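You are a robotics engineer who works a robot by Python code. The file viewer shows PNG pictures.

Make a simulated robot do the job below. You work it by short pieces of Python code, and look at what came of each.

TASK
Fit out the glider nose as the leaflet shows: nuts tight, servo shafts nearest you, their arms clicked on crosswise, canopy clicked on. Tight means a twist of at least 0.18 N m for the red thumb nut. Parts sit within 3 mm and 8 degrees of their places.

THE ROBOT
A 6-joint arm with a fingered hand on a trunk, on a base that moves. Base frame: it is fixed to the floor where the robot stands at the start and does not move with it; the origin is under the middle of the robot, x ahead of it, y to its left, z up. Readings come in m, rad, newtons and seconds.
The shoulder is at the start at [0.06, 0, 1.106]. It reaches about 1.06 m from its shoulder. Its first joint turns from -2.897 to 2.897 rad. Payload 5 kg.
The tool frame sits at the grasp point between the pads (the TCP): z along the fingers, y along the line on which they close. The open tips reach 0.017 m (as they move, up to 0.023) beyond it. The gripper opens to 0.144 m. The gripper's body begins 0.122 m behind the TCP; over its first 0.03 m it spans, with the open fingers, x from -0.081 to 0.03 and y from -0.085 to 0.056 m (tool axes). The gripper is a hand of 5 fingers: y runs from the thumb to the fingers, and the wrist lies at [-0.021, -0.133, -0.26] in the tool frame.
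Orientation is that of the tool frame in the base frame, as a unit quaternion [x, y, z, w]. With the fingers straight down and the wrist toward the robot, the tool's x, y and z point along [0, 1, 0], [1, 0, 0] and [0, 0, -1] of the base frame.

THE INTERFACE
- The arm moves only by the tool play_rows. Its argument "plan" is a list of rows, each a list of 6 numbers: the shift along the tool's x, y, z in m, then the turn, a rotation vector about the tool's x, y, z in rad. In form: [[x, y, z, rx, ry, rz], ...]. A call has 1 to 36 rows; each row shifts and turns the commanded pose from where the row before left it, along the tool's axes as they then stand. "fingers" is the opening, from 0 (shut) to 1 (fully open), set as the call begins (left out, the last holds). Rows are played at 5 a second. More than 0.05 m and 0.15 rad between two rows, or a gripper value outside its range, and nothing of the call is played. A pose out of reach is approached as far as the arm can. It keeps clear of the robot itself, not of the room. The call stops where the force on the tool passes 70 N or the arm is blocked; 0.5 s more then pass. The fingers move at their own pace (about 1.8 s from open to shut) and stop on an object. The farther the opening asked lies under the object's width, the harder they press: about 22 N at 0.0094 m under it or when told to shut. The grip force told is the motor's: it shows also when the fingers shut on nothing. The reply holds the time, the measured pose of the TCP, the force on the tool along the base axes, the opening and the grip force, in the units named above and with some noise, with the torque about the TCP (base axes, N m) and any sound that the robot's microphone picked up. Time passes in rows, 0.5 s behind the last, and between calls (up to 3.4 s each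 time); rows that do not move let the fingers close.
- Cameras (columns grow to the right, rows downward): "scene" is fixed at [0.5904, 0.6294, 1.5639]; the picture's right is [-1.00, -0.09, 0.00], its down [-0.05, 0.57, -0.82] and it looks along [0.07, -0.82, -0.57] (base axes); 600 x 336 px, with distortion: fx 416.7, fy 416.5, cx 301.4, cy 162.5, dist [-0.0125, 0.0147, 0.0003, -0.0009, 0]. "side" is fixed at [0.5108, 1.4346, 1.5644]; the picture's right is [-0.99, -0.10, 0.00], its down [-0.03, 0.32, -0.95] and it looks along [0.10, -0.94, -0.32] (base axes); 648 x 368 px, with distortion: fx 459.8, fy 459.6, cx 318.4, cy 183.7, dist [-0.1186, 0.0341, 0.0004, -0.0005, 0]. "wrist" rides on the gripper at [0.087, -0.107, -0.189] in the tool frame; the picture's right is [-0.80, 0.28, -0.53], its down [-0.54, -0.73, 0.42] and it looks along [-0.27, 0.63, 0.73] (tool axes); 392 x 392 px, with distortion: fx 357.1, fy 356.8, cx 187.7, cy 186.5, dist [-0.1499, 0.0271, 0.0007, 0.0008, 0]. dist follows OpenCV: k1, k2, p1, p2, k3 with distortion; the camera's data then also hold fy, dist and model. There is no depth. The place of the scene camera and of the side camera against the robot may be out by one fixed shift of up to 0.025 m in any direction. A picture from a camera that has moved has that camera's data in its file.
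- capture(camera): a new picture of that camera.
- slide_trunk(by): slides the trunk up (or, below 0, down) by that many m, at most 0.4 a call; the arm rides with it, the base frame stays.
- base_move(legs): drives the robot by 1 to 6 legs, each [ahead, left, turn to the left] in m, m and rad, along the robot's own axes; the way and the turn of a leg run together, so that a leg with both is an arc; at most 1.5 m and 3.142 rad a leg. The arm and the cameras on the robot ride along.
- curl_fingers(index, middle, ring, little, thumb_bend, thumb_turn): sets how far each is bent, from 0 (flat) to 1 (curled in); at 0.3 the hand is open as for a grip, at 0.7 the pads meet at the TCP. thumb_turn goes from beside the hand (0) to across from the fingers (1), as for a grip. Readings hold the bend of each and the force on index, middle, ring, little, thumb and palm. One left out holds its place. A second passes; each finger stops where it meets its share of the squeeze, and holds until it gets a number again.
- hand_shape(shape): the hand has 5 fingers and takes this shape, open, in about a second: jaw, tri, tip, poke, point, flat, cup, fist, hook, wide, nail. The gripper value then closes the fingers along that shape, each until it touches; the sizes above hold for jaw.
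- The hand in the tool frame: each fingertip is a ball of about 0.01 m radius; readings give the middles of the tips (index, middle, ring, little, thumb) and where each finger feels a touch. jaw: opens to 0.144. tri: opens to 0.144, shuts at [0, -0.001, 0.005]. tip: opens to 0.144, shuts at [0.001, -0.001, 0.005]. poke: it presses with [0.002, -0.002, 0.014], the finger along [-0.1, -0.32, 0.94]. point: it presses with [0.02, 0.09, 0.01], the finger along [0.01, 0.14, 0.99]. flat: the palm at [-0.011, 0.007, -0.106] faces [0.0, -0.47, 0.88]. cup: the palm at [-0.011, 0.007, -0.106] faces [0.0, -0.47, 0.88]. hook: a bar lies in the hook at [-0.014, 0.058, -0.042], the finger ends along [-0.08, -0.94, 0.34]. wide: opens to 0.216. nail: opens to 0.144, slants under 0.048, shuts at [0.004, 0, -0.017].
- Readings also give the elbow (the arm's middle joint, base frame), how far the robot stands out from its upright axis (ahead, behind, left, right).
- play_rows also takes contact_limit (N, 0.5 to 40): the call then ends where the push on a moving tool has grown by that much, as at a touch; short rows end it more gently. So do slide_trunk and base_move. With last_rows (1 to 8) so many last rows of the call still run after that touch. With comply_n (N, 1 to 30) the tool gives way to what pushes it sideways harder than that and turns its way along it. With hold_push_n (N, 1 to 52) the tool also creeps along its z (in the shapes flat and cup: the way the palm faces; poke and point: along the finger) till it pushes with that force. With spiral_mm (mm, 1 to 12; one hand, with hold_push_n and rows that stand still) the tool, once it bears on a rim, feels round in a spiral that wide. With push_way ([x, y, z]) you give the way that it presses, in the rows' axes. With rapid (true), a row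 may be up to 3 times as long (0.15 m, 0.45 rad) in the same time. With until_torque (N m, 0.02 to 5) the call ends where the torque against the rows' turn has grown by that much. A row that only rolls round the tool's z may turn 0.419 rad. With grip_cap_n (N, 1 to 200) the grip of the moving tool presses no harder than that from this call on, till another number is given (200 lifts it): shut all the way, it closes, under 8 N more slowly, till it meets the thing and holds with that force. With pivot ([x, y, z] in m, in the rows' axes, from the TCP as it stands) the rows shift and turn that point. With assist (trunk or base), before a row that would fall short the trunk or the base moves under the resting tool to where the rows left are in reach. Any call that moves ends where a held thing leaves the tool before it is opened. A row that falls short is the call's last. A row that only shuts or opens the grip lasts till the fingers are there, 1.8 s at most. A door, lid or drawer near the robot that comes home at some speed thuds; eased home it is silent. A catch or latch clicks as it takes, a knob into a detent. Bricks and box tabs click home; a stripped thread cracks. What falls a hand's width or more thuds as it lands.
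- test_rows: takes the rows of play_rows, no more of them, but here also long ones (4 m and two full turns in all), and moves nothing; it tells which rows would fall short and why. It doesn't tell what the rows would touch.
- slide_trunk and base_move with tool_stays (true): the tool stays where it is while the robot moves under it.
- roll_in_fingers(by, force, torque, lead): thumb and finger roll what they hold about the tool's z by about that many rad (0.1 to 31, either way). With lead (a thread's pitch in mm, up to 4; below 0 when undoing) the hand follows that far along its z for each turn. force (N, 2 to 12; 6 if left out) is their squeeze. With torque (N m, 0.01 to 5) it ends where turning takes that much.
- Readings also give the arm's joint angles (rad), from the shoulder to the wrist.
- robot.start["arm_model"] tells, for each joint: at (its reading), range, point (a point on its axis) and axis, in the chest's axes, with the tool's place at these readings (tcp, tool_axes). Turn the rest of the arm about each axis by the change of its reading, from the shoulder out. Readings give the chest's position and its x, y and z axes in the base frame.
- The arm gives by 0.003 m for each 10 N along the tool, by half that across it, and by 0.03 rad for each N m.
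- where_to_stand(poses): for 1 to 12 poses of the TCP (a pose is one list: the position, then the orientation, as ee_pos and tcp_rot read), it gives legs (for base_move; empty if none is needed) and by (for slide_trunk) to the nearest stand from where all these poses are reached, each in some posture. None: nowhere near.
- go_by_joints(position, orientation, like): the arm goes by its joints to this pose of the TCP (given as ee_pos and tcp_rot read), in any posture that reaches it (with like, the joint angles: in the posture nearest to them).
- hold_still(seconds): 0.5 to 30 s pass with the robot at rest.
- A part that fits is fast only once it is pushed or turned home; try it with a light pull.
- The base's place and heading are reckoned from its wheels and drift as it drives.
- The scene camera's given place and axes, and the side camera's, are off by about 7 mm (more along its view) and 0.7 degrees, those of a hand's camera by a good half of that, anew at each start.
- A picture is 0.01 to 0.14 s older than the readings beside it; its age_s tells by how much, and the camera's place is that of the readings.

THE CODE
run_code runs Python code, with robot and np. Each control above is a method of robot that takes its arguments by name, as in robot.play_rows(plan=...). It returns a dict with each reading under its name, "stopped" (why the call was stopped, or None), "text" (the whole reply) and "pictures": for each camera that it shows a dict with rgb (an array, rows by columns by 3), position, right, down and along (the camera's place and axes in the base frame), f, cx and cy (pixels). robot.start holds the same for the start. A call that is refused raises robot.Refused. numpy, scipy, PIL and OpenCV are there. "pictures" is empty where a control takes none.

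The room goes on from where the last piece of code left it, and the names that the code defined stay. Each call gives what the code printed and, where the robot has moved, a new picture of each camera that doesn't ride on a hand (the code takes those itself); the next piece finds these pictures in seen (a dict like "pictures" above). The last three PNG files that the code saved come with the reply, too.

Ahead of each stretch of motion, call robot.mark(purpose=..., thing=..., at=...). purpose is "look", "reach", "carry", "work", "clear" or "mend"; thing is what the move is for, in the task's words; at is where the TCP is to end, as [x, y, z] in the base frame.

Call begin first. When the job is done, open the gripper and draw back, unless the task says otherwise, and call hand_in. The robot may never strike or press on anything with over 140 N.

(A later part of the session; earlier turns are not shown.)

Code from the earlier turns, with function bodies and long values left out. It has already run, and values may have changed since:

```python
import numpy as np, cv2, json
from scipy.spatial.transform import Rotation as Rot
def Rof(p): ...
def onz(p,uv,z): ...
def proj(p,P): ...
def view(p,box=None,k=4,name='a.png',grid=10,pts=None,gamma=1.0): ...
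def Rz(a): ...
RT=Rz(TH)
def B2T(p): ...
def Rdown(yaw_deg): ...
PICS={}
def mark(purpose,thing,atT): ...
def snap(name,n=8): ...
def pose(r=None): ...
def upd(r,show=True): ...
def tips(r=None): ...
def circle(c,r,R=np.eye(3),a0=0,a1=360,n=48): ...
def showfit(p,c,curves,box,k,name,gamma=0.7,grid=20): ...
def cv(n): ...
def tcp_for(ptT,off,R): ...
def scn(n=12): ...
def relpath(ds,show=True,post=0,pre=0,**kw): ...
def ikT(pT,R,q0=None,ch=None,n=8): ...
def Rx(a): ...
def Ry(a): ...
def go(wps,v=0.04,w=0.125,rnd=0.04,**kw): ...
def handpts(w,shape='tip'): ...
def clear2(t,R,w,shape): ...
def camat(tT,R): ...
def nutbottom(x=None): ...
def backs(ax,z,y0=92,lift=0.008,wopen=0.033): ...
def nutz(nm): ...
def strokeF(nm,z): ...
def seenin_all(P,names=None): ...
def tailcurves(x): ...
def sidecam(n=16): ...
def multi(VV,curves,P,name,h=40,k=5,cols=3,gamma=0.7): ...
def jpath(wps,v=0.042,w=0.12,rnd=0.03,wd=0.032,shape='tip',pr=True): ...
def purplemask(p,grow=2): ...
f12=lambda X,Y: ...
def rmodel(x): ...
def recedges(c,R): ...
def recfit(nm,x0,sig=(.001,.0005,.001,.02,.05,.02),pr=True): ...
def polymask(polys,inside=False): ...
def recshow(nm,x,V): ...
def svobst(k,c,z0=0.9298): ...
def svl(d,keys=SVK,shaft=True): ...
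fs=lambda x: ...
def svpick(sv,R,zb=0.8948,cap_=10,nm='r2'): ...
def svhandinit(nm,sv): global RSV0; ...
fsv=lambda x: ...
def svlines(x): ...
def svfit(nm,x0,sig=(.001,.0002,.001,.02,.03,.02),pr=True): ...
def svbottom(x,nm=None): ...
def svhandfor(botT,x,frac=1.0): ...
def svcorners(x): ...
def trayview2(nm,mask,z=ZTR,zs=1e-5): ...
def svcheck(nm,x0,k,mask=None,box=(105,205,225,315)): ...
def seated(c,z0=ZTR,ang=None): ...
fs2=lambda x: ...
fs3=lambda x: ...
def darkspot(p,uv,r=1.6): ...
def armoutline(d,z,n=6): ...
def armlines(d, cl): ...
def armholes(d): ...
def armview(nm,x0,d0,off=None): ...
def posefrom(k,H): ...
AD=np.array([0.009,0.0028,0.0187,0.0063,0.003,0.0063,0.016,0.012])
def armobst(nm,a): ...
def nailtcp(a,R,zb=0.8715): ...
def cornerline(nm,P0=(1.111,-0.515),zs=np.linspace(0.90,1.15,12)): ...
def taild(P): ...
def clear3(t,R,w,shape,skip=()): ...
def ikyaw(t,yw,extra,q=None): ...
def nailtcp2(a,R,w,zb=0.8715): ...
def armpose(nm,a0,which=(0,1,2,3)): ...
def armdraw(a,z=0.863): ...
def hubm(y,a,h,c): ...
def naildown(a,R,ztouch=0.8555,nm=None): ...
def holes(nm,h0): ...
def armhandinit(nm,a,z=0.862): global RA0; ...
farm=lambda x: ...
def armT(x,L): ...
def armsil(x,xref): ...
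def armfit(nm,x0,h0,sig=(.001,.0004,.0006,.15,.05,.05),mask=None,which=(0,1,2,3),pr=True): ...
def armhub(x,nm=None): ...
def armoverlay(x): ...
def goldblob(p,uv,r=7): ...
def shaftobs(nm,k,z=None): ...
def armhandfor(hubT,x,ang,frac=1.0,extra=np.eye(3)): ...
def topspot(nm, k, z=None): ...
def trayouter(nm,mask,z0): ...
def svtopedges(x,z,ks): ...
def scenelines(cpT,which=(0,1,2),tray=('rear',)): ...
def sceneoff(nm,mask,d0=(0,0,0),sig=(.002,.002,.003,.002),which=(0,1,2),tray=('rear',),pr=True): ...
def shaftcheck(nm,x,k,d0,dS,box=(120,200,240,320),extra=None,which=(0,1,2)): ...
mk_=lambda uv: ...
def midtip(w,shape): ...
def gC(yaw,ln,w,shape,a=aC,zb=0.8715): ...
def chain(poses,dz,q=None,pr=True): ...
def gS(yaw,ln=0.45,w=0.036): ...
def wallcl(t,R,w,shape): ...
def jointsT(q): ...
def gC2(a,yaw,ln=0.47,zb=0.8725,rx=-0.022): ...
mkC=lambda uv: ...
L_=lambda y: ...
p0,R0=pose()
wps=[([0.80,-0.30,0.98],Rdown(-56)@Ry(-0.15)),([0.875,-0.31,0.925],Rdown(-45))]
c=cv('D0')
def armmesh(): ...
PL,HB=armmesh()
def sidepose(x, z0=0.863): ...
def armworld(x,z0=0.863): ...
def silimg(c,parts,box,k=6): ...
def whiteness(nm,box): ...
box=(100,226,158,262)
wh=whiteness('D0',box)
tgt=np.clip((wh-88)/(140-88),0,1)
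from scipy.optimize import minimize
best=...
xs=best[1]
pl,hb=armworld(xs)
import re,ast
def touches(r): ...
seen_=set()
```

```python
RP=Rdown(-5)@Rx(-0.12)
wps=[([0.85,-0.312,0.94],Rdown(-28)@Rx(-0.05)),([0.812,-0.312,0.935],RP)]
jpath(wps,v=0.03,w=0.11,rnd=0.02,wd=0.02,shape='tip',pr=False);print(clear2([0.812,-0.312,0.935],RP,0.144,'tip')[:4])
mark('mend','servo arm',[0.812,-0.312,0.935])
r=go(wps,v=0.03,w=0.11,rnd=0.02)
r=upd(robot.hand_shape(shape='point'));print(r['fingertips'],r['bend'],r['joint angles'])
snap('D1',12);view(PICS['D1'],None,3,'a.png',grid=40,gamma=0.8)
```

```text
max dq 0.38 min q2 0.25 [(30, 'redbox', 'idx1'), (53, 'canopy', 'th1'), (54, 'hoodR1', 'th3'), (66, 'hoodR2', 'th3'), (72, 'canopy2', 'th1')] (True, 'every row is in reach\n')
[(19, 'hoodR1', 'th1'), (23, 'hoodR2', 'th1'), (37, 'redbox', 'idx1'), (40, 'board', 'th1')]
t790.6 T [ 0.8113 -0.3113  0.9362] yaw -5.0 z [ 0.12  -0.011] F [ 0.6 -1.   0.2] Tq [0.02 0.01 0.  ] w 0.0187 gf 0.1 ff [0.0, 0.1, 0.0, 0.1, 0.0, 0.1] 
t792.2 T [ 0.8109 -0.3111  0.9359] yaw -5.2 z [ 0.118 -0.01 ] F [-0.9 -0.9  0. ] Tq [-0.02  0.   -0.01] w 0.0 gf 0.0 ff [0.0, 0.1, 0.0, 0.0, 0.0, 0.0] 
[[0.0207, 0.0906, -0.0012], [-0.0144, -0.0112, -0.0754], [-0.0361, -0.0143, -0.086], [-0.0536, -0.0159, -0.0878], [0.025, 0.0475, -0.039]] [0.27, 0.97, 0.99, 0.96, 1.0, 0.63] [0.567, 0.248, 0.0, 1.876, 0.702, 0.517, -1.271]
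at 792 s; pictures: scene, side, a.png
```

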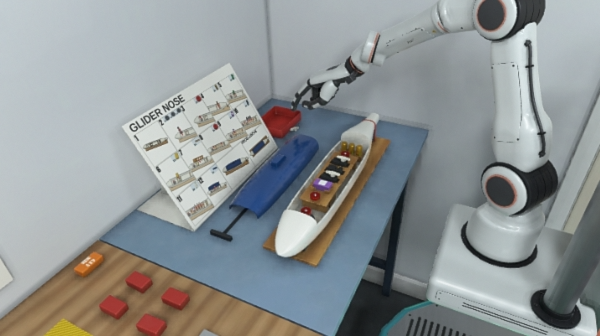

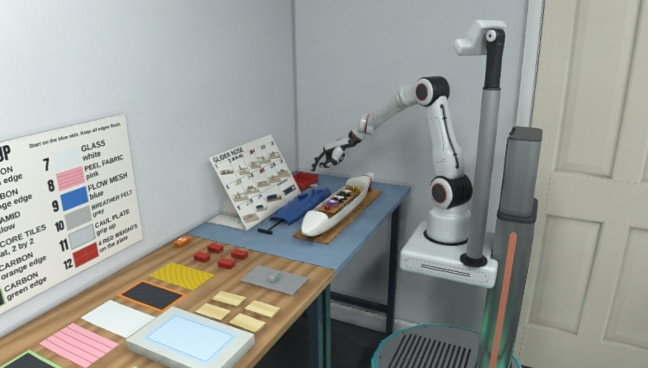

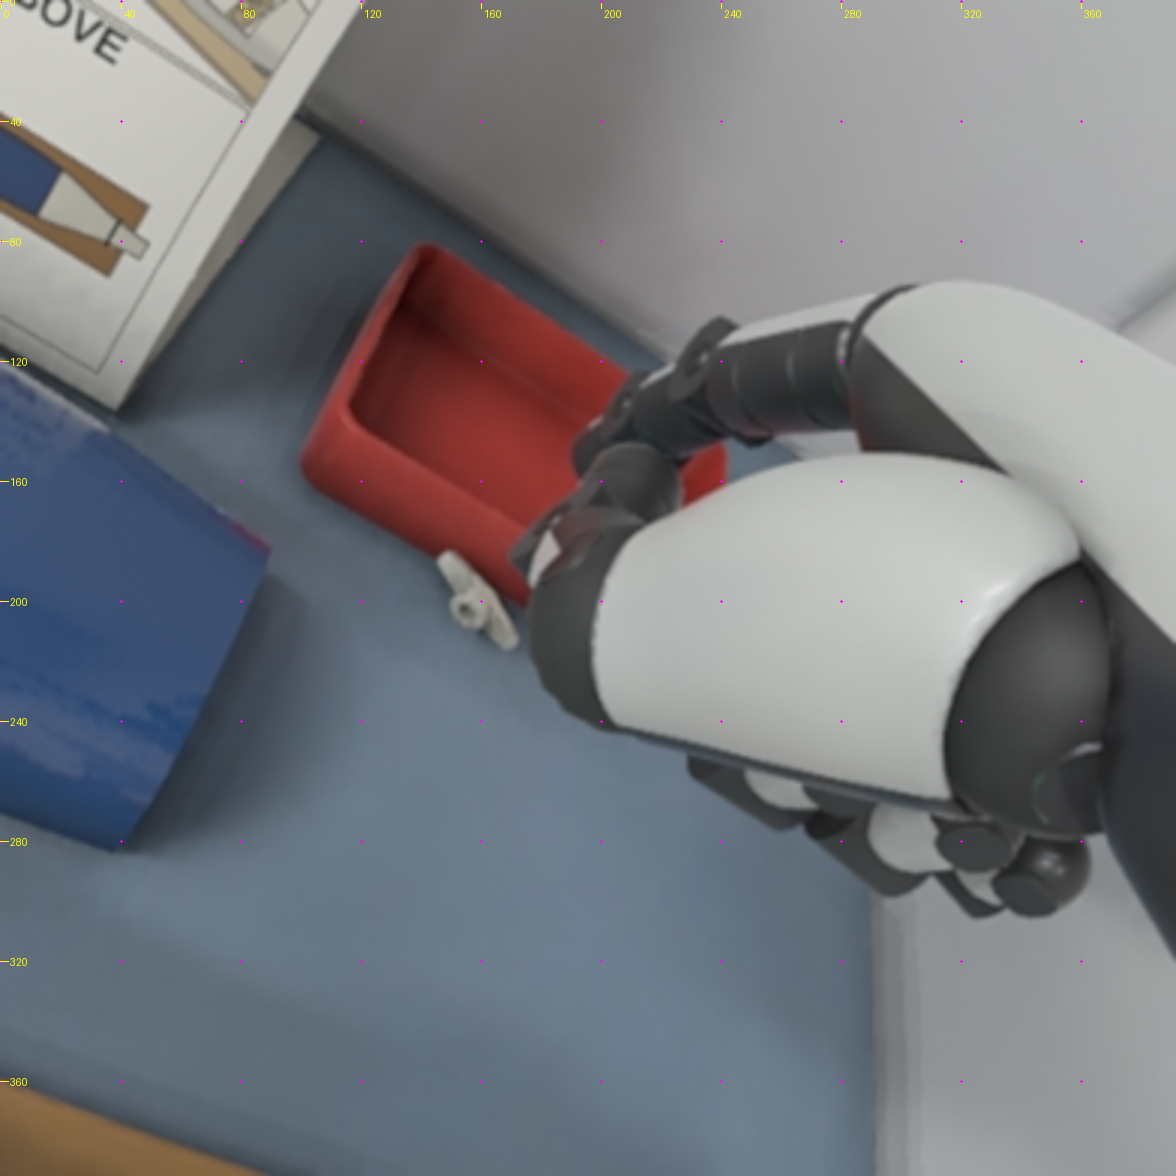

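```python
boxes={'D0':(100,226,158,262),'D1':(140,178,176,222)}
tg={}
for nm,b in boxes.items():
    wh=whiteness(nm,b);print(nm,np.percentile(wh,[10,50,70,80,90,99]))
tg['D0']=np.clip((whiteness('D0',boxes['D0'])-88)/52,0,1);tg['D1']=np.clip((whiteness('D1',boxes['D1'])-70)/40,0,1)
def fitside(nms,x0,zfree=True):
    sc=np.array([.001,.001,.05,.05,.001 if zfree else 1e-7])
    f=lambda y:sum(((silimg(cv(nm),armworld((x0+y*sc)[:4],(x0+y*sc)[4]),boxes[nm])-tg[nm])**2).sum() for nm in nms)
    s=minimize(f,np.zeros(5),method='Nelder-Mead',options=dict(initial_simplex=np.vstack([np.zeros(5),np.eye(5)]),xatol=.02,fatol=.01));x=x0+s.x*sc;print(nms,round(s.fun,1),x,np.degrees(x[2:4]).round(1));return x
xs2=fitside(['D0','D1'],np.r_[xs[:3],0.18,0.863]);xs1=fitside(['D1'],np.r_[xs[:3],0.18,0.863],False);xs1b=fitside(['D1'],np.r_[xs[:3],0.18,0.8615],False)
pl,hb=armworld(xs2[:4],xs2[4]);ft=np.array(r['fingertips'][0]);pp,RR=pose()
showfit(PICS['D1'],cv('D1'),[pl@RT.T,hb@RT.T,circle(pp+RR@ft,0.0095,Rof(cv('D1')),n=30)],(130,125,230,225),10,'a.png',gamma=0.7)
_hp=handpts
def handpts(w,shape):
    if shape!='point': return _hp(w,shape)
    X,rad,nm=_hp(0.02,'tip');k=[i for i,n in enumerate(nm) if not n.startswith(('idx','th'))]
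    ex=[('idx1',[.0207,.0906,-.0012],.0095),('idx1',[.0205,.089,-.013],.0095),('idx1',[.02,.087,-.025],.0105),('idx2',[.018,.08,-.04],.011),('idx2',[.016,.074,-.053],.012),('idx3',[.014,.06,-.072],.013),('idx3',[.011,.045,-.092],.013),
        ('th1',[.025,.0475,-.039],.01),('th1',[.027,.033,-.033],.011),('th1',[.028,.018,-.029],.012),('th2',[.025,.003,-.04],.014),('th2',[.022,-.012,-.055],.017),('th3',[.015,-.02,-.08],.022),('th3',[.005,-.03,-.115],.026)]
    return np.vstack([X[k],[e[1] for e in ex]]),np.r_[np.array(rad)[k],[e[2] for e in ex]],[nm[i] for i in k]+[e[0] for e in ex]
o,Rs=sidepose(xs2[:4],xs2[4]);e=Rs[:,2];piv=o-e*AD[0]/2;print('e',e,'pivot',piv)
ball=piv+e*0.0015;ball[2]=xs2[4]+0.0128+0.009
for yaw,tilt in ((-5,.12),(0,.08),(10,.1)):
    R=Rdown(yaw)@Rx(-tilt)
    for dd in (0,0.015,0.045):
        t=tcp_for(ball-e*dd-[0,0,0.004*(dd>0.02)],ft,R);print(yaw,tilt,dd,t,clear3(t,R,0,'point')[:5])
```

```text
D0 [ 47.5     75.9167  85.65    97.55   138.9667 164.9492]
D1 [ 26.25    68.75    80.0833  98.4667 121.475  145.2817]
['D0', 'D1'] 66.8 [ 0.9036 -0.3057  4.3607  0.2291  0.8622] [249.8  13.1]
['D1'] 41.5 [ 0.903  -0.3055  4.3467  0.1802  0.863 ] [249.   10.3]
['D1'] 40.6 [ 0.9044 -0.306   4.3317  0.1622  0.8615] [248.2   9.3]
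e [ 0.9388 -0.3445  0.    ] pivot [ 0.8996 -0.3042  0.8686]
-5 0.12 0 [ 0.8097 -0.3175  0.872 ] [(6, 'redbox', 'idx1'), (40, 'table', 'curl'), (41, 'canopy', 'th1'), (46, 'canopy2', 'th2'), (48, 'hoodR1', 'th3')]
-5 0.12 0.015 [ 0.7956 -0.3123  0.872 ] [(20, 'redbox', 'idx1'), (34, 'hoodR1', 'th3'), (36, 'canopy', 'th1'), (39, 'canopy2', 'th1'), (40, 'table', 'curl')]
-5 0.12 0.045 [ 0.7675 -0.302   0.868 ] [(7, 'hoodR1', 'th3'), (19, 'hoodR2', 'th3'), (27, 'canopy', 'th1'), (27, 'canopy2', 'th1'), (36, 'table', 'curl')]
0 0.08 0 [ 0.8107 -0.3254  0.8756] [(6, 'redbox', 'idx1'), (44, 'table', 'curl'), (47, 'canopy', 'th1'), (55, 'canopy2', 'th2'), (59, 'hoodR1', 'th3')]
0 0.08 0.015 [ 0.7967 -0.3202  0.8756] [(20, 'redbox', 'idx1'), (42, 'canopy', 'th1'), (44, 'table', 'curl'), (45, 'hoodR1', 'th3'), (46, 'canopy2', 'th1')]
0 0.08 0.045 [ 0.7685 -0.3099  0.8716] [(19, 'hoodR1', 'th3'), (26, 'hoodR2', 'th3'), (33, 'canopy', 'th1'), (34, 'canopy2', 'th1'), (40, 'table', 'curl')]
10 0.1 0 [ 0.8159 -0.3407  0.8738] [(6, 'redbox', 'idx1'), (34, 'wallR', 'wrist'), (42, 'table', 'curl'), (57, 'canopy', 'idx1'), (67, 'canopy2', 'th1')]
10 0.1 0.015 [ 0.8018 -0.3355  0.8738] [(20, 'redbox', 'idx1'), (39, 'wallR', 'wrist'), (42, 'table', 'curl'), (52, 'canopy', 'idx1'), (54, 'hoodR2', 'th3')]
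10 0.1 0.045 [ 0.7737 -0.3252  0.8698] [(27, 'hoodR2', 'th3'), (32, 'hoodR1', 'th3'), (38, 'table', 'curl'), (41, 'board', 'th2'), (42, 'canopy', 'idx1')]
at 792 s; pictures: a.png
```

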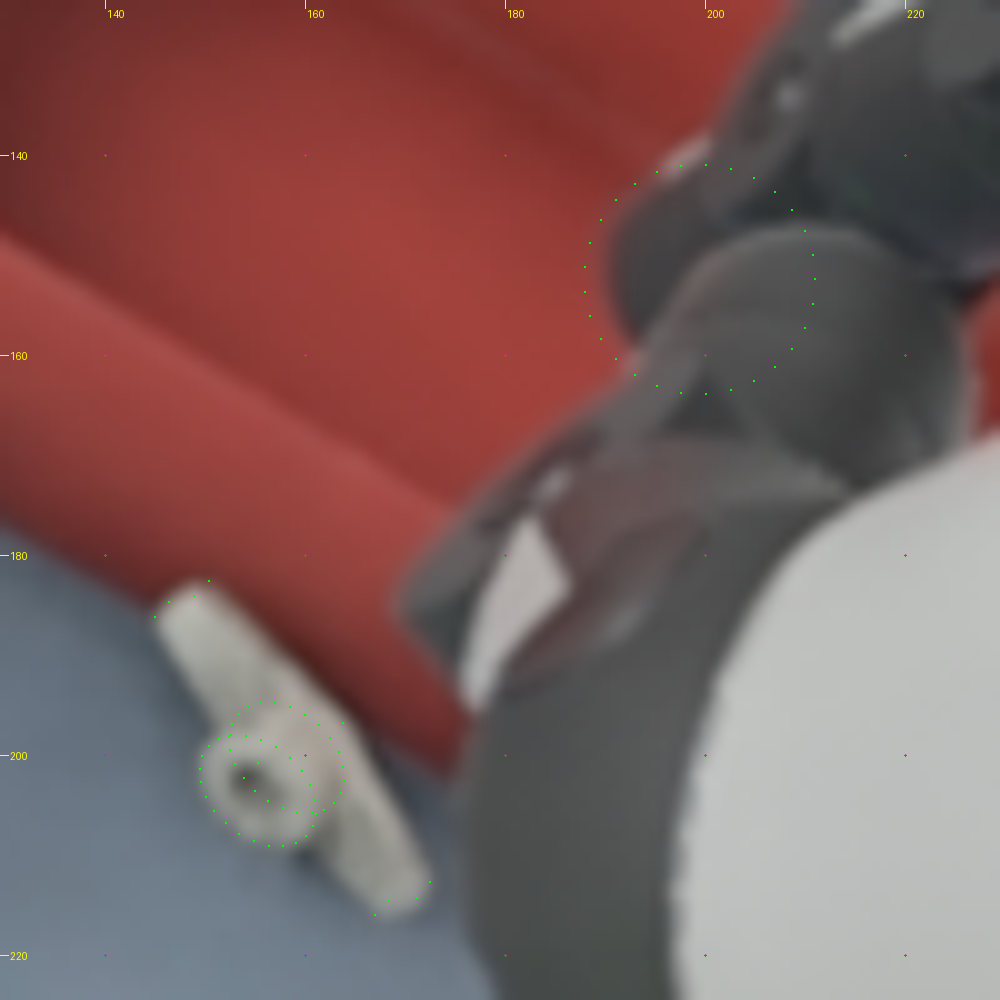

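```python
ball=piv+e*0.002;ball[2]=xs2[4]+0.0128+0.008
for yaw,tilt in ((0,.2),(5,.2),(5,.25),(10,.25)):
    R=Rdown(yaw)@Rx(-tilt)
    for dd in (0,0.015,0.045):
        t=tcp_for(ball-np.array([1,0,0])*max(dd-0.015,0)-e*min(dd,0.015)-[0,0,0.004*(dd>0.02)],ft,R);q,ok,sv=ikT(t,R,n=10);print(yaw,tilt,dd,t,clear3(t,R,0,'point')[:4],q.round(2),ok,round(sv,3))
        if dd==0.045: print(jointsT(q)[4:].round(3).tolist())
```

```text
0 0.2 0 [ 0.8129 -0.3255  0.8638] [(5, 'redbox', 'idx1'), (33, 'table', 'curl'), (37, 'hoodR2', 'flange'), (46, 'hoodR1', 'th3')] [ 0.63  0.38  0.    1.93  1.25  0.54 -1.96] True 0.055
0 0.2 0.015 [ 0.7988 -0.3204  0.8638] [(19, 'redbox', 'idx1'), (31, 'hoodR1', 'th3'), (33, 'table', 'curl'), (35, 'hoodR2', 'flange')] [ 0.64  0.35  0.    1.98  1.28  0.54 -2.  ] True 0.056
0 0.2 0.045 [ 0.7688 -0.3204  0.8598] [(7, 'hoodR2', 'th3'), (13, 'hoodR1', 'th3'), (27, 'tail', 'th3'), (28, 'board', 'th2')] [ 0.68  0.3   0.    2.06  1.32  0.57 -2.09] True 0.058
[[0.435, -0.219, 1.287], [0.586, -0.342, 1.088], [0.639, -0.342, 1.042]]
5 0.2 0 [ 0.815  -0.3332  0.8638] [(5, 'redbox', 'idx1'), (33, 'table', 'curl'), (39, 'hoodR2', 'flange'), (53, 'hoodR1', 'cam')] [ 0.66  0.42  0.    1.87  1.14  0.65 -1.99] True 0.066
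5 0.2 0.015 [ 0.8009 -0.328   0.8638] [(19, 'redbox', 'idx1'), (33, 'table', 'curl'), (36, 'hoodR2', 'flange'), (41, 'hoodR1', 'th3')] [ 0.67  0.39  0.    1.92  1.17  0.65 -2.02] True 0.066
5 0.2 0.045 [ 0.7709 -0.328   0.8598] [(8, 'hoodR2', 'th3'), (25, 'hoodR1', 'th3'), (27, 'tail', 'th3'), (28, 'board', 'th2')] [ 0.71  0.35  0.    2.    1.2   0.67 -2.1 ] True 0.069
[[0.44, -0.235, 1.283], [0.591, -0.365, 1.088], [0.643, -0.361, 1.042]]
5 0.25 0 [ 0.8161 -0.3331  0.8594] [(5, 'redbox', 'idx1'), (28, 'hoodR2', 'flange'), (28, 'table', 'curl'), (41, 'hoodR1', 'cam')] [ 0.68  0.43  0.    1.9   1.28  0.67 -2.14] True 0.067
5 0.25 0.015 [ 0.802  -0.3279  0.8594] [(19, 'redbox', 'idx1'), (26, 'hoodR2', 'flange'), (28, 'table', 'curl'), (37, 'hoodR1', 'th3')] [ 0.69  0.4   0.    1.95  1.3   0.67 -2.18] True 0.068
5 0.25 0.045 [ 0.772  -0.3279  0.8554] [(2, 'hoodR2', 'th3'), (19, 'tail', 'th3'), (22, 'board', 'th2'), (23, 'hoodR1', 'th3')] [ 0.73  0.36  0.    2.03  1.32  0.7  -2.25] True 0.071
[[0.438, -0.238, 1.277], [0.581, -0.366, 1.075], [0.636, -0.361, 1.031]]
10 0.25 0 [ 0.8189 -0.3404  0.8594] [(5, 'redbox', 'idx1'), (28, 'table', 'curl'), (28, 'wallR', 'wrist'), (35, 'hoodR2', 'flange')] [ 0.7   0.48  0.    1.83  1.16  0.77 -2.15] True 0.077
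10 0.25 0.015 [ 0.8048 -0.3353  0.8594] [(19, 'redbox', 'idx1'), (28, 'table', 'curl'), (31, 'hoodR2', 'flange'), (34, 'wallR', 'wrist')] [ 0.71  0.44  0.    1.88  1.17  0.77 -2.18] True 0.078
10 0.25 0.045 [ 0.7748 -0.3353  0.8554] [(5, 'hoodR2', 'th3'), (23, 'board', 'th2'), (23, 'tail', 'th3'), (24, 'table', 'curl')] [ 0.75  0.4   0.    1.96  1.19  0.8  -2.25] True 0.081
[[0.445, -0.255, 1.272], [0.588, -0.39, 1.075], [0.642, -0.38, 1.031]]
at 792 s; pictures: none, as the robot has not moved
```

```python
RP=Rdown(3)@Rx(-0.2);tP=tcp_for(ball,ft,RP);mark('mend','servo arm',tP)
wps=[(tP+[-0.006,0.002,0.035],RP),(tP+[-0.001,0,0.010],RP)]
jpath(wps,v=0.014,w=0.06,rnd=0.015,wd=0,shape='point',pr=False)
r=go(wps,v=0.014,w=0.06,rnd=0.015);snap('D2',12);ft=np.array(r['fingertips'][0]);pp,RR=pose();print('ball',B2T(pp+RR@ft),'target',ball,ft)
showfit(PICS['D2'],cv('D2'),[pl@RT.T,hb@RT.T,circle(pp+RR@ft,0.008,Rof(cv('D2')),n=30)],(150,125,230,205),12,'a.png',gamma=0.7)
```

```text
max dq 0.22 min q2 0.26 [(6, 'redbox', 'idx1'), (43, 'table', 'curl'), (47, 'hoodR2', 'flange'), (51, 'canopy', 'th1'), (52, 'hoodR1', 'th3')] (True, 'every row is in reach\n')
t793.8 T [ 0.8138 -0.3291  0.8719] yaw 3.2 z [0.201 0.016] F [-0.   0.3 -0.4] Tq [-0.    0.01  0.  ] w 0.0 gf 0.1 ff [0.0, 0.1, 0.1, 0.1, 0.1, 0.1] 
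ball [ 0.8991 -0.304   0.8903] target [ 0.9014 -0.3048  0.883 ] [ 0.0203  0.0885 -0.0004]
at 794 s; pictures: scene, side, a.png
```

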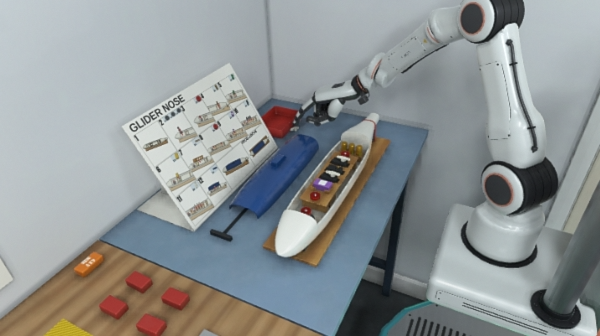

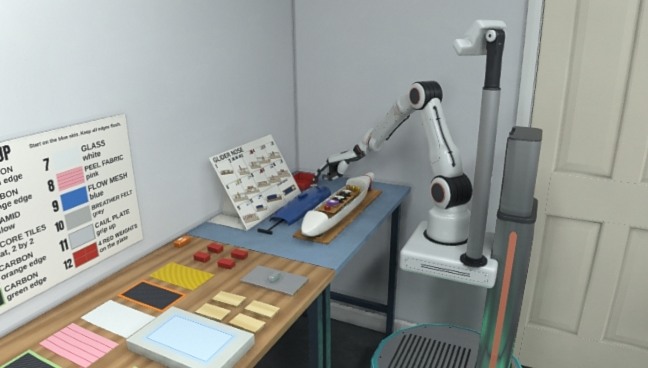

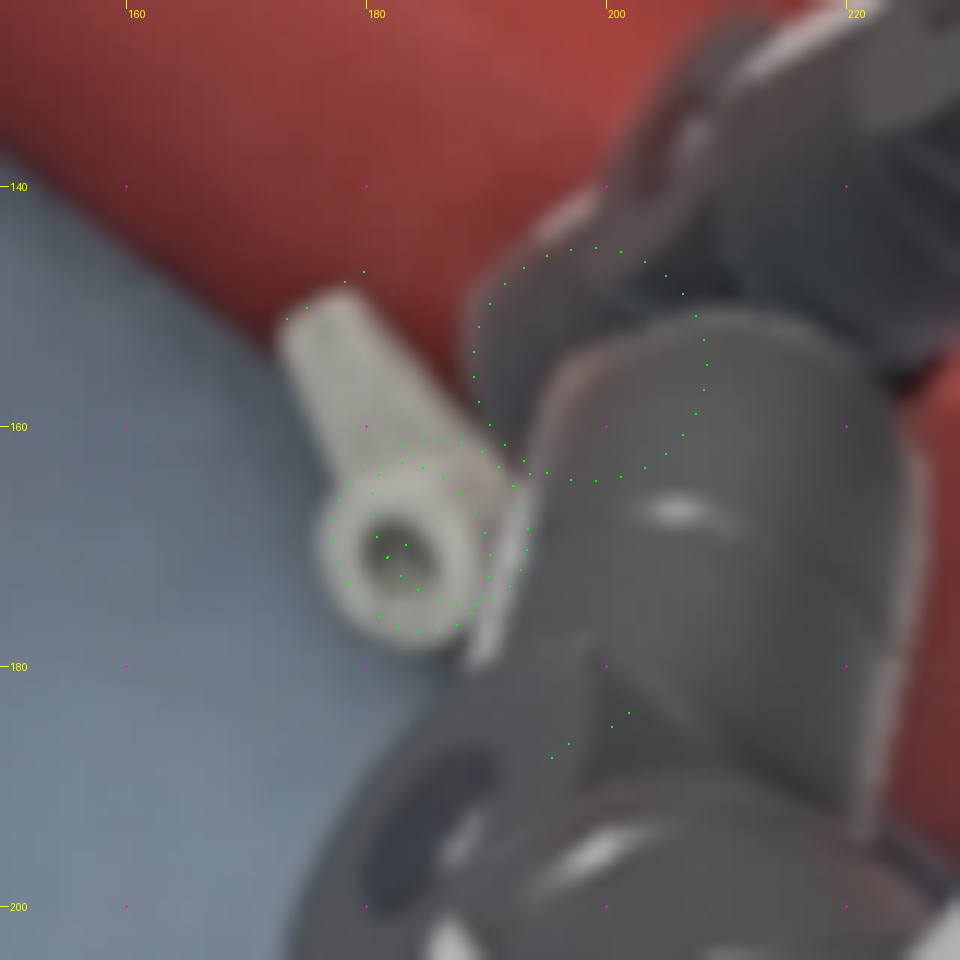

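```python
print(r['fingertips'],r['bend'],[B2T(pp+RR@np.array(f_)).round(4).tolist() for f_ in r['fingertips']])
r=relpath([[0.0013,-0.0004,-0.002],[0.0012,-0.0004,-0.002]]+[[0,0,-0.001]]*8,contact_limit=2);snap('D3',12);ft=np.array(r['fingertips'][0]);pp,RR=pose();print('ball',B2T(pp+RR@ft),'target',ball,ft)
T_=touches(r);print([None if t_ is None else B2T(pp+RR@np.array(t_)) for t_ in T_] if T_ else None)
showfit(PICS['D3'],cv('D3'),[pl@RT.T,hb@RT.T,circle(pp+RR@ft,0.008,Rof(cv('D3')),n=30)],(150,125,230,205),12,'a.png',gamma=0.7)
```

```text
[[0.0203, 0.0885, -0.0004], [-0.0132, -0.011, -0.0812], [-0.0363, -0.0138, -0.0891], [-0.0519, -0.0138, -0.0947], [0.0252, 0.0443, -0.039]] [0.28, 1.0, 1.0, 1.0, 0.98, 0.87] [[0.8991, -0.304, 0.8903], [0.7874, -0.3442, 0.9492], [0.7844, -0.3675, 0.9562], [0.7842, -0.3832, 0.9616], [0.8478, -0.3021, 0.9192]]
t796.6 T [ 0.8166 -0.3307  0.8628] yaw 3.2 z [0.205 0.017] F [-0.1 -0.   2.3] Tq [ 0.04 -0.16  0.06] w 0.0 gf 0.1 ff [1.7, 0.1, 0.1, 0.0, 0.0, 0.1] STOP:stopped in row 10: the force on the tool changed by as much as was asked; the commanded pose now lies on the row's line, as far along as the tool got
    ['touch: [[0.0179, 0.0864, 0.0078], -, -, -, -]', "stopped in row 10: the force on the tool changed by as much as was asked; the commanded pose now lies on the row's line, as far along as the tool got"]
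ball [ 0.9027 -0.3075  0.8818] target [ 0.9014 -0.3048  0.883 ] [ 0.0183  0.0893 -0.0006]
[array([ 0.9016, -0.3079,  0.873 ]), None, None, None, None]
at 797 s; pictures: scene, side, a.png
```

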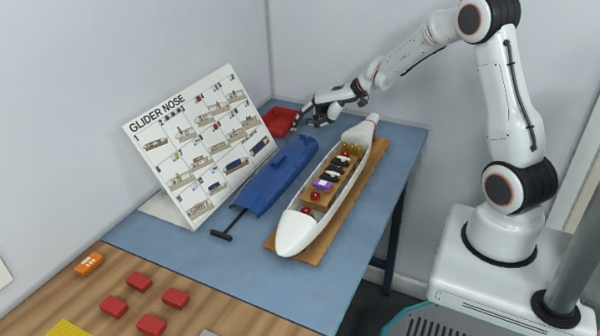

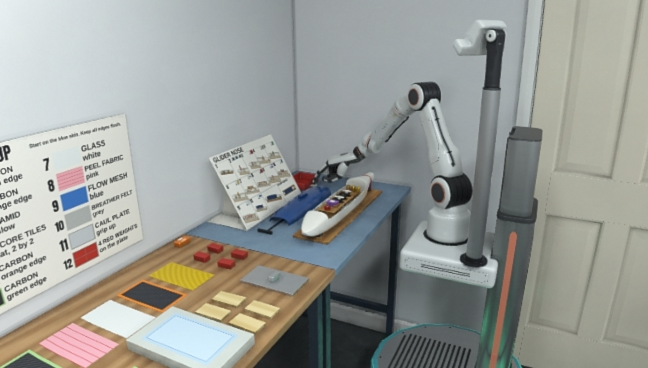

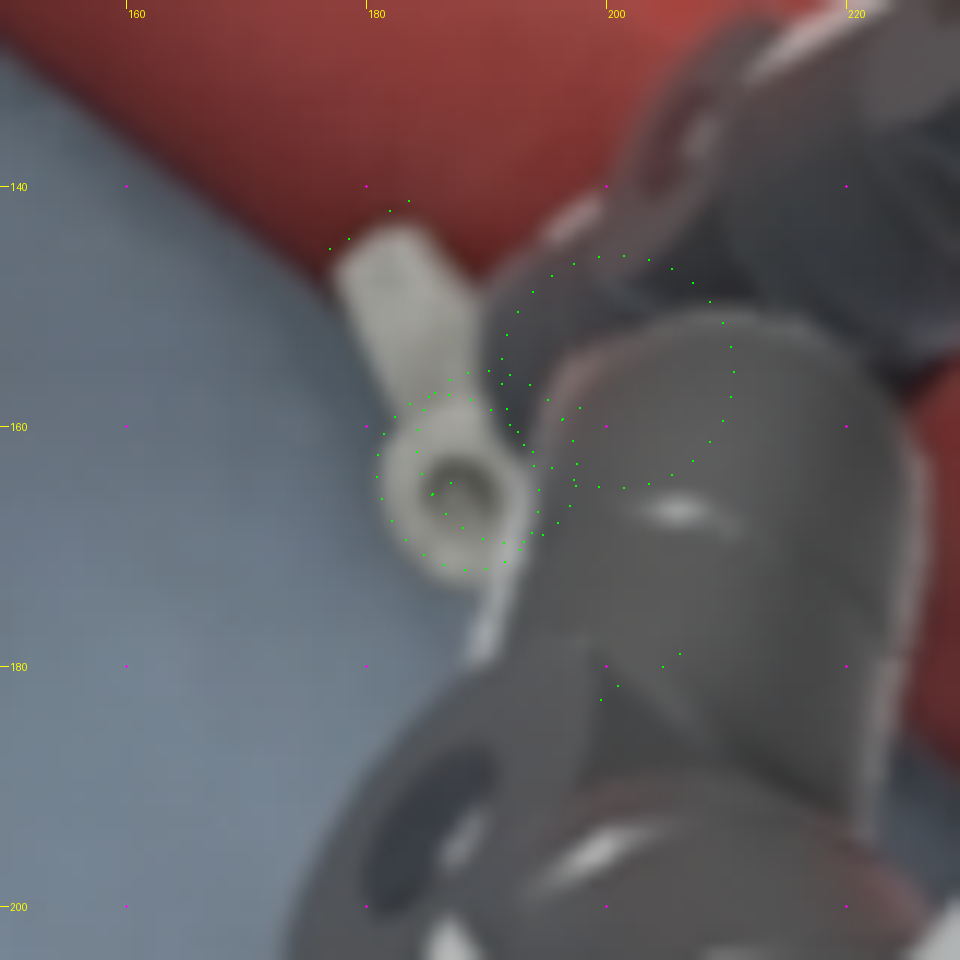

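```python
pp,RR=pose();pw=[float(x) for x in RR.T@np.array([0,0,-1.])]
r=relpath([-e*0.0013]*7,hold_push_n=2,push_way=pw);snap('D4',12);ft=np.array(r['fingertips'][0]);pp,RR=pose();print('ball',B2T(pp+RR@ft),ft)
T_=touches(r);print([None if t_ is None else B2T(pp+RR@np.array(t_)) for t_ in T_] if T_ else None)
showfit(PICS['D4'],cv('D4'),[pl@RT.T,hb@RT.T,circle(pp+RR@ft,0.008,Rof(cv('D4')),n=30)],(150,125,230,205),12,'a.png',gamma=0.7)
S=scn(16);view(S,(275,108,315,141),20,'b.png',grid=5,gamma=0.8)
```

```text
t798.3 T [ 0.8087 -0.3272  0.8634] yaw 3.2 z [0.208 0.016] F [-0.4  0.1  1.2] Tq [ 0.05 -0.22  0.01] w 0.0 gf 0.2 ff [2.1, 0.0, 0.0, 0.0, 0.0, 0.0] 
    ['touch: [[0.0207, 0.0947, 0.008], -, -, -, -]']
ball [ 0.8941 -0.3023  0.8818] [0.0201 0.0886 0.0002]
[array([ 0.9016, -0.3013,  0.8754]), None, None, None, None]
at 798 s; pictures: scene, side, a.png, b.png
```

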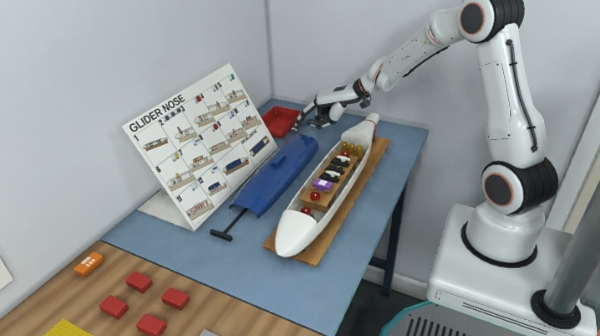

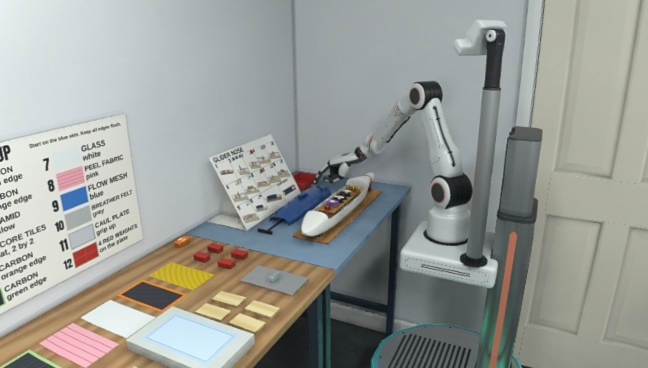

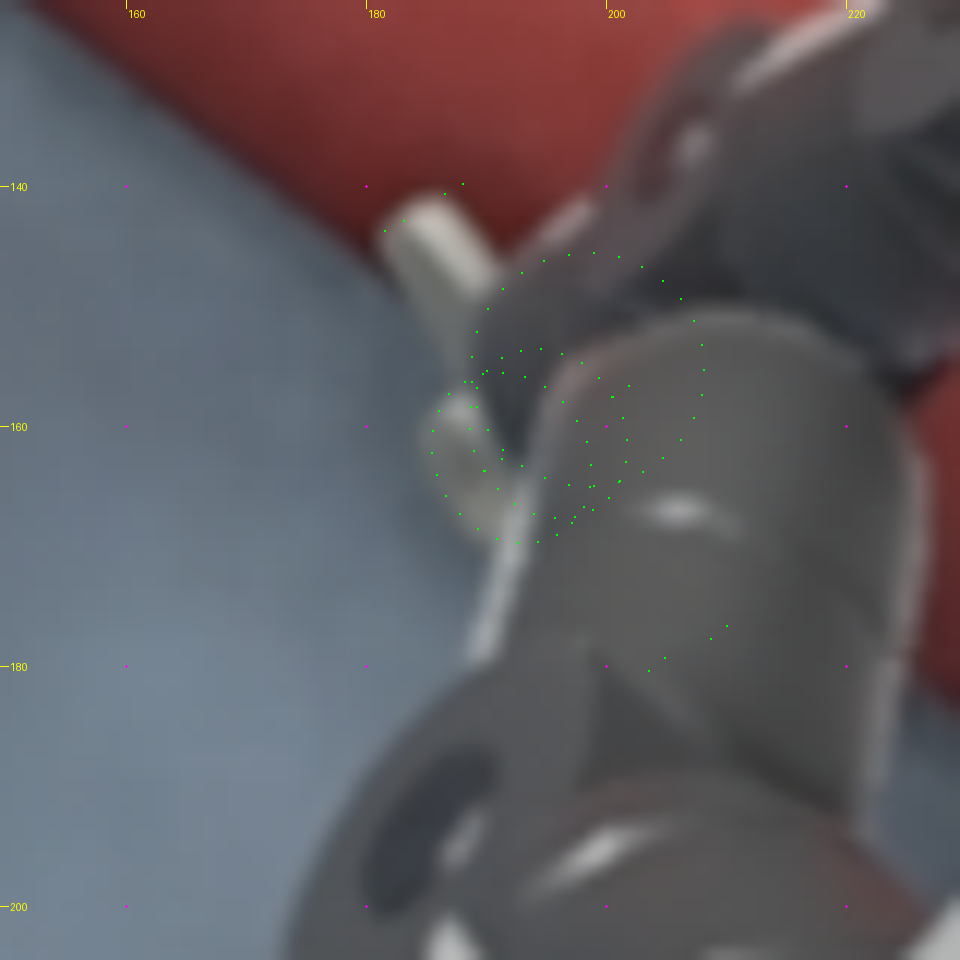

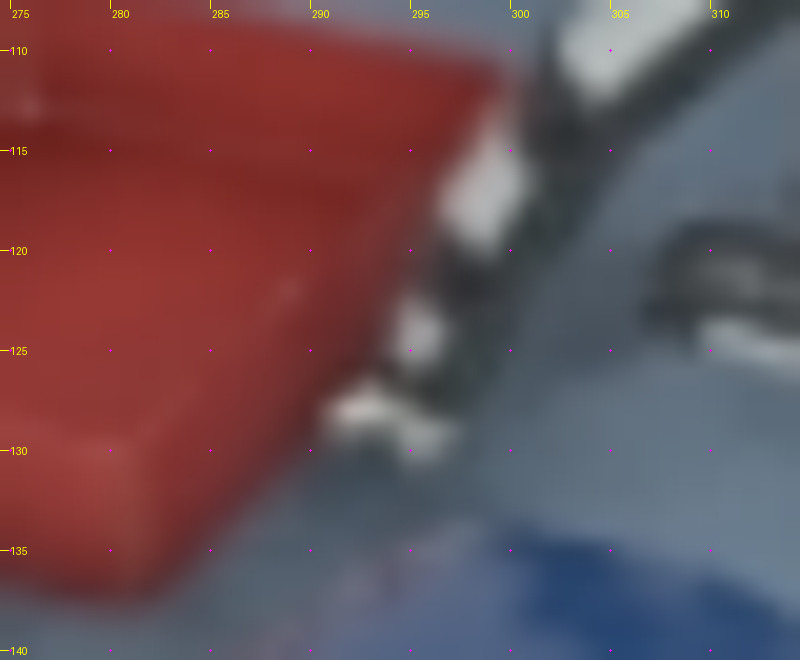

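```python
r=relpath([-e*0.0012]*6,hold_push_n=1.5,push_way=pw);snap('D5',12);ft=np.array(r['fingertips'][0]);pp,RR=pose();print('ball',B2T(pp+RR@ft),ft)
T_=touches(r);print([None if t_ is None else B2T(pp+RR@np.array(t_)) for t_ in T_] if T_ else None)
def tipped(th):
    Rr=Rot.from_rotvec(np.cross([0,0,1.],-e)*th).as_matrix();P0=np.r_[piv[:2],xs2[4]-0.001]
    return [((P_-[0,0,0.001]-P0)@Rr.T+P0)@RT.T for P_ in (pl,hb)]
showfit(PICS['D5'],cv('D5'),tipped(np.radians(55))+[circle(pp+RR@ft,0.008,Rof(cv('D5')),n=30)],(150,125,230,205),12,'a.png',gamma=0.7)
S=scn(16);view(S,(275,108,315,141),20,'b.png',grid=5,gamma=0.8)
```

```text
t800.0 T [ 0.8016 -0.3246  0.8624] yaw 3.2 z [0.202 0.016] F [ 0.2 -0.3  0. ] Tq [-0.01 -0.06  0.  ] w 0.1363 gf 0.1 ff [0.4, 0.1, 0.1, 0.1, 0.1, 0.0] 
    ['touch: [[0.0185, 0.0939, 0.0087], -, -, -, -]']
ball [ 0.8867 -0.3009  0.8802] [0.0189 0.0881 0.0002]
[array([ 0.8941, -0.3009,  0.873 ]), None, None, None, None]
at 800 s; pictures: scene, side, a.png, b.png
```

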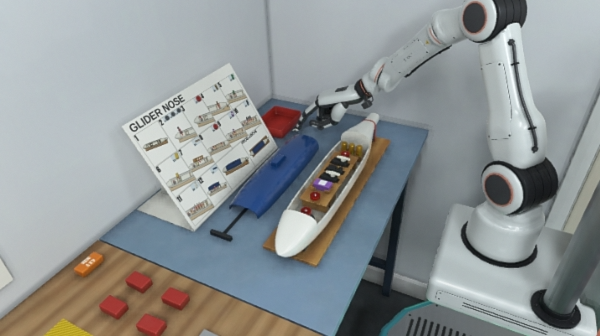

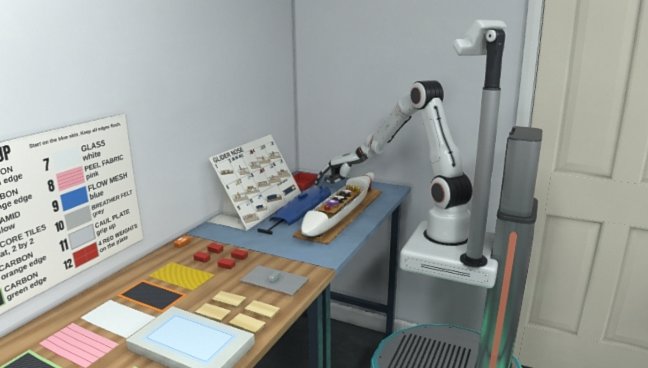

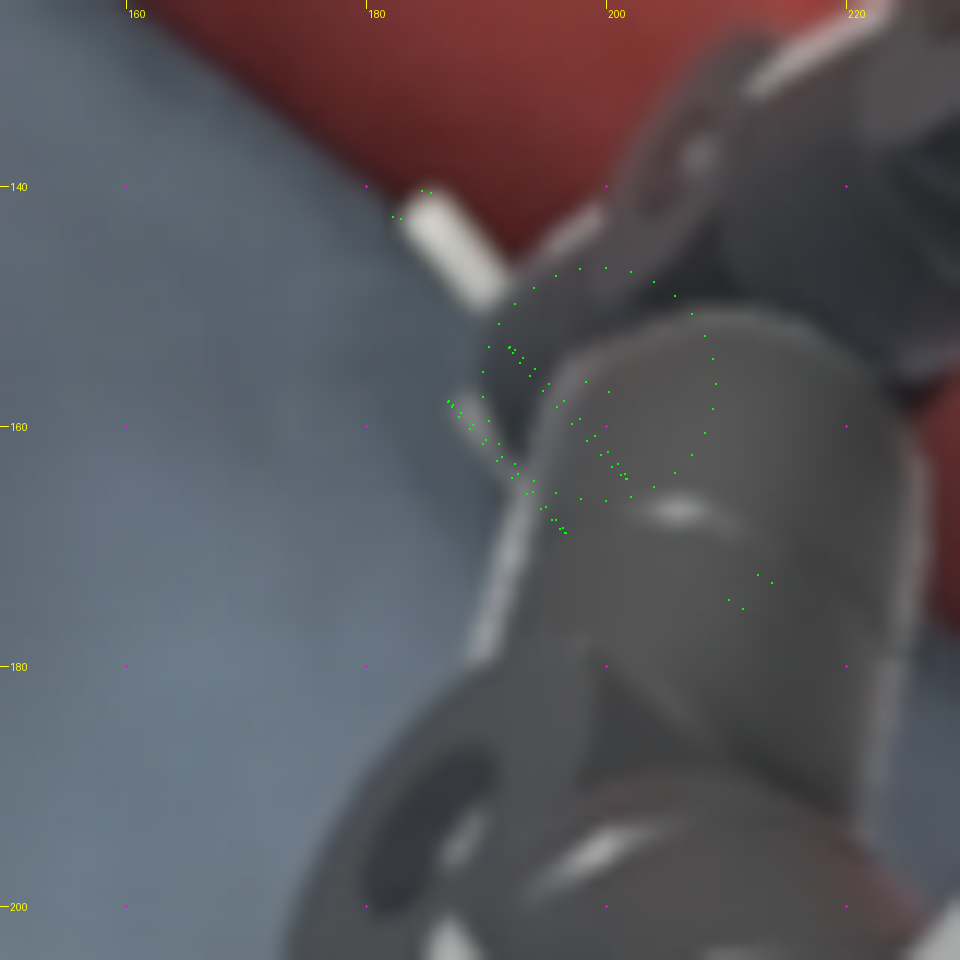

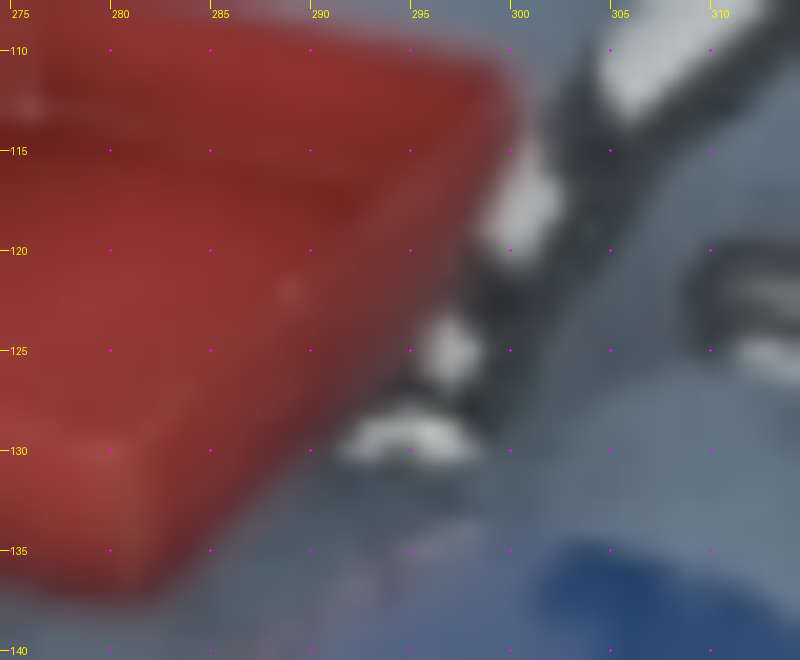

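```python
r=relpath([-e*0.001+[0,0,0.0007],-e*0.001+[0,0,0.0015],[0,0,0.003],e*0.002+[0,0,0.004],e*0.003+[0,0,0.004]]);snap('D6',12);ft=np.array(r['fingertips'][0]);pp,RR=pose();print('ball',B2T(pp+RR@ft),ft)
showfit(PICS['D6'],cv('D6'),tipped(np.radians(90)),(150,125,230,205),12,'a.png',gamma=0.7)
S=scn(16);view(S,(275,108,315,141),20,'b.png',grid=5,gamma=0.8)
```

```text
t801.5 T [ 0.8041 -0.3254  0.8761] yaw 3.2 z [0.202 0.015] F [-0.6  0.6  0. ] Tq [-0.05 -0.02 -0.03] w 0.0001 gf 0.0 ff [0.0, 0.1, 0.1, 0.0, 0.1, 0.0] 
ball [ 0.8906 -0.3007  0.8945] [ 0.0198  0.0897 -0.0002]
at 802 s; pictures: scene, side, a.png, b.png
```

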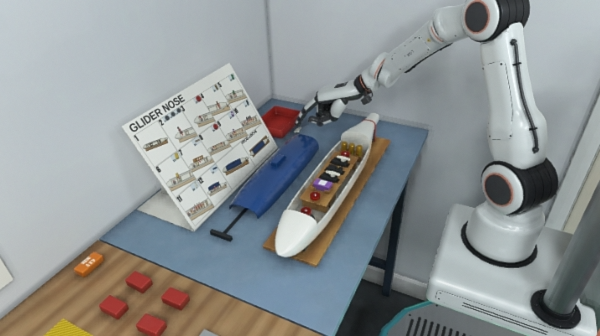

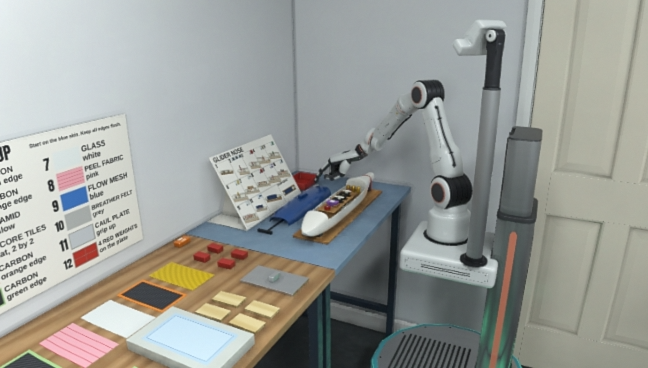

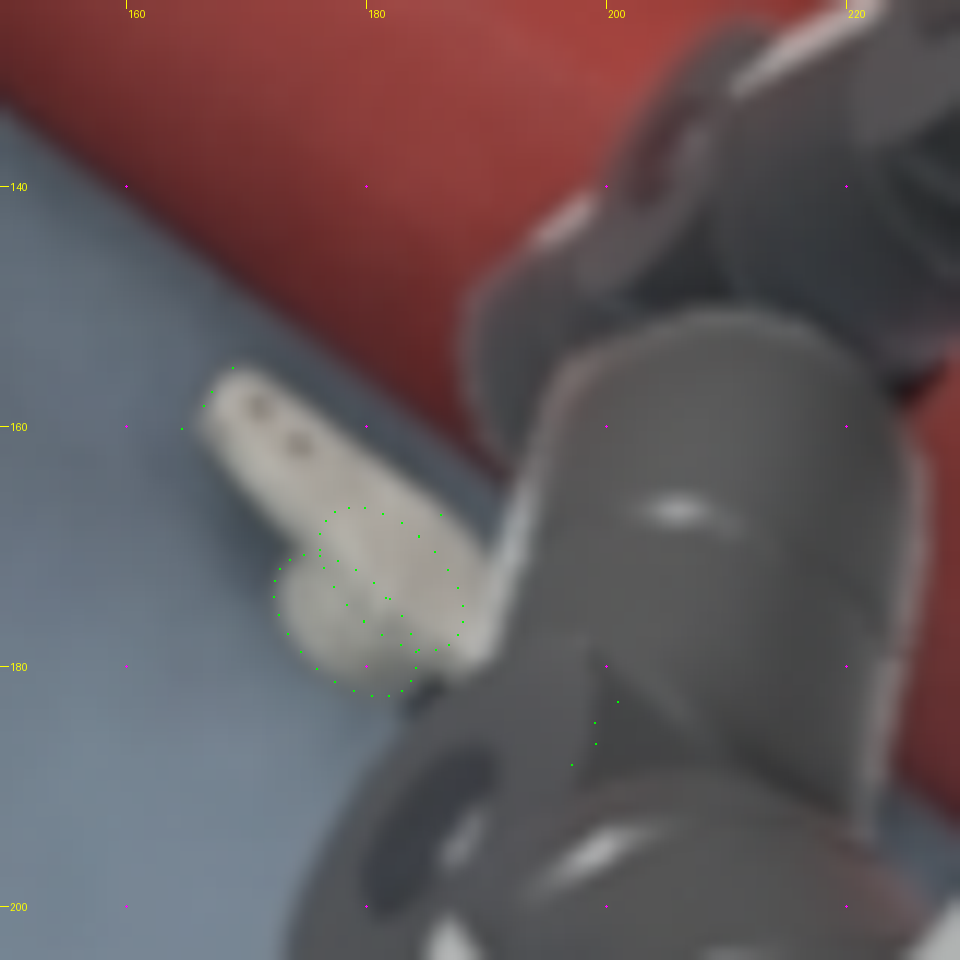

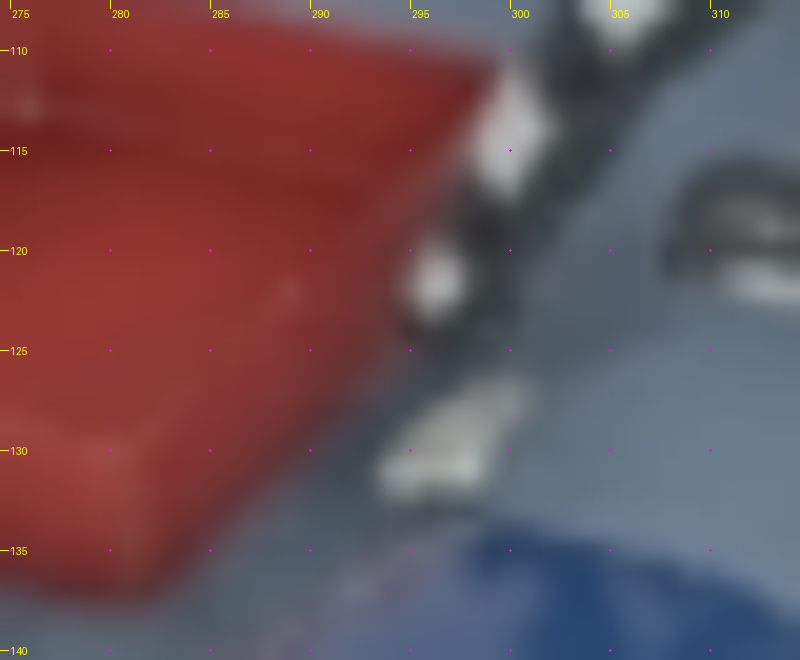

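```python
def fitstand(nm,a0,box,lo,hi,mask=None,z=0.8615):
    tg_=np.clip((whiteness(nm,box)-lo)/(hi-lo),0,1);W=np.ones_like(tg_) if mask is None else mask
    def parts(a): return [P_@Rz(a[2]).T+[a[0],a[1],z] for P_ in (PL,HB)]
    sc=np.array([.001,.001,.05]);f=lambda y:(W*(silimg(cv(nm),parts(a0+y*sc),box)-tg_)**2).sum()
    s=minimize(f,np.zeros(3),method='Nelder-Mead',options=dict(initial_simplex=np.vstack([np.zeros(3),np.eye(3)]),xatol=.02,fatol=.01));a=a0+s.x*sc;print(nm,round(s.fun,1),a,np.degrees(a[2]).round(1));return a
box=(160,150,188,186);yy,xx=np.mgrid[box[1]:box[3],box[0]:box[2]]
aD=fitstand('D6',np.array([0.8935,-0.302,np.radians(72)]),box,85,125,mask=(xx+yy<364))
RQ=Rdown(3)@Rx(-0.09);b1=np.array([aD[0]+0.0015,aD[1],0.8615+0.0087+0.008]);tQ=tcp_for(b1,ft,RQ);print(tQ)
for dd in (0,0.02,0.043): print(clear3(tQ+[-dd,-dd*0.2,0],RQ,0,'point')[:4],ikT(tQ+[-dd,-dd*0.2,0],RQ)[0].round(2))
r=go([(tQ+[0,0,0.006],RQ)],v=0.006,w=0.04);snap('D7');ft=np.array(r['fingertips'][0]);pp,RR=pose();print('ball',B2T(pp+RR@ft),b1)
showfit(PICS['D7'],cv('D7'),armdraw(aD,0.8615)+[circle(pp+RR@ft,0.008,Rof(cv('D7')),n=30)],(150,125,230,205),12,'a.png',gamma=0.7)
```

```text
D6 23.9 [ 0.8946 -0.303   1.4956] 85.7
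[ 0.808  -0.3275  0.8699]
[(10, 'redbox', 'idx1'), (38, 'table', 'curl'), (49, 'canopy', 'th1'), (54, 'canopy2', 'th1')] [ 0.62  0.4   0.    1.83  0.86  0.6  -1.64]
[(30, 'redbox', 'idx1'), (38, 'table', 'curl'), (41, 'hoodR2', 'th3'), (44, 'hoodR1', 'th3')] [ 0.65  0.36  0.    1.88  0.88  0.61 -1.69]
[(21, 'hoodR2', 'th3'), (33, 'hoodR1', 'th3'), (38, 'table', 'curl'), (39, 'board', 'th2')] [ 0.69  0.33  0.    1.93  0.9   0.63 -1.75]
t802.8 T [ 0.8083 -0.3274  0.8758] yaw 2.9 z [0.087 0.006] F [0.6 1.  0.1] Tq [-0.02  0.05  0.01] w 0.0001 gf 0.1 ff [0.0, 0.1, 0.0, 0.0, 0.1, 0.0] 
ball [ 0.8965 -0.3032  0.8839] [ 0.8961 -0.303   0.8782]
at 803 s; pictures: scene, side, a.png
```

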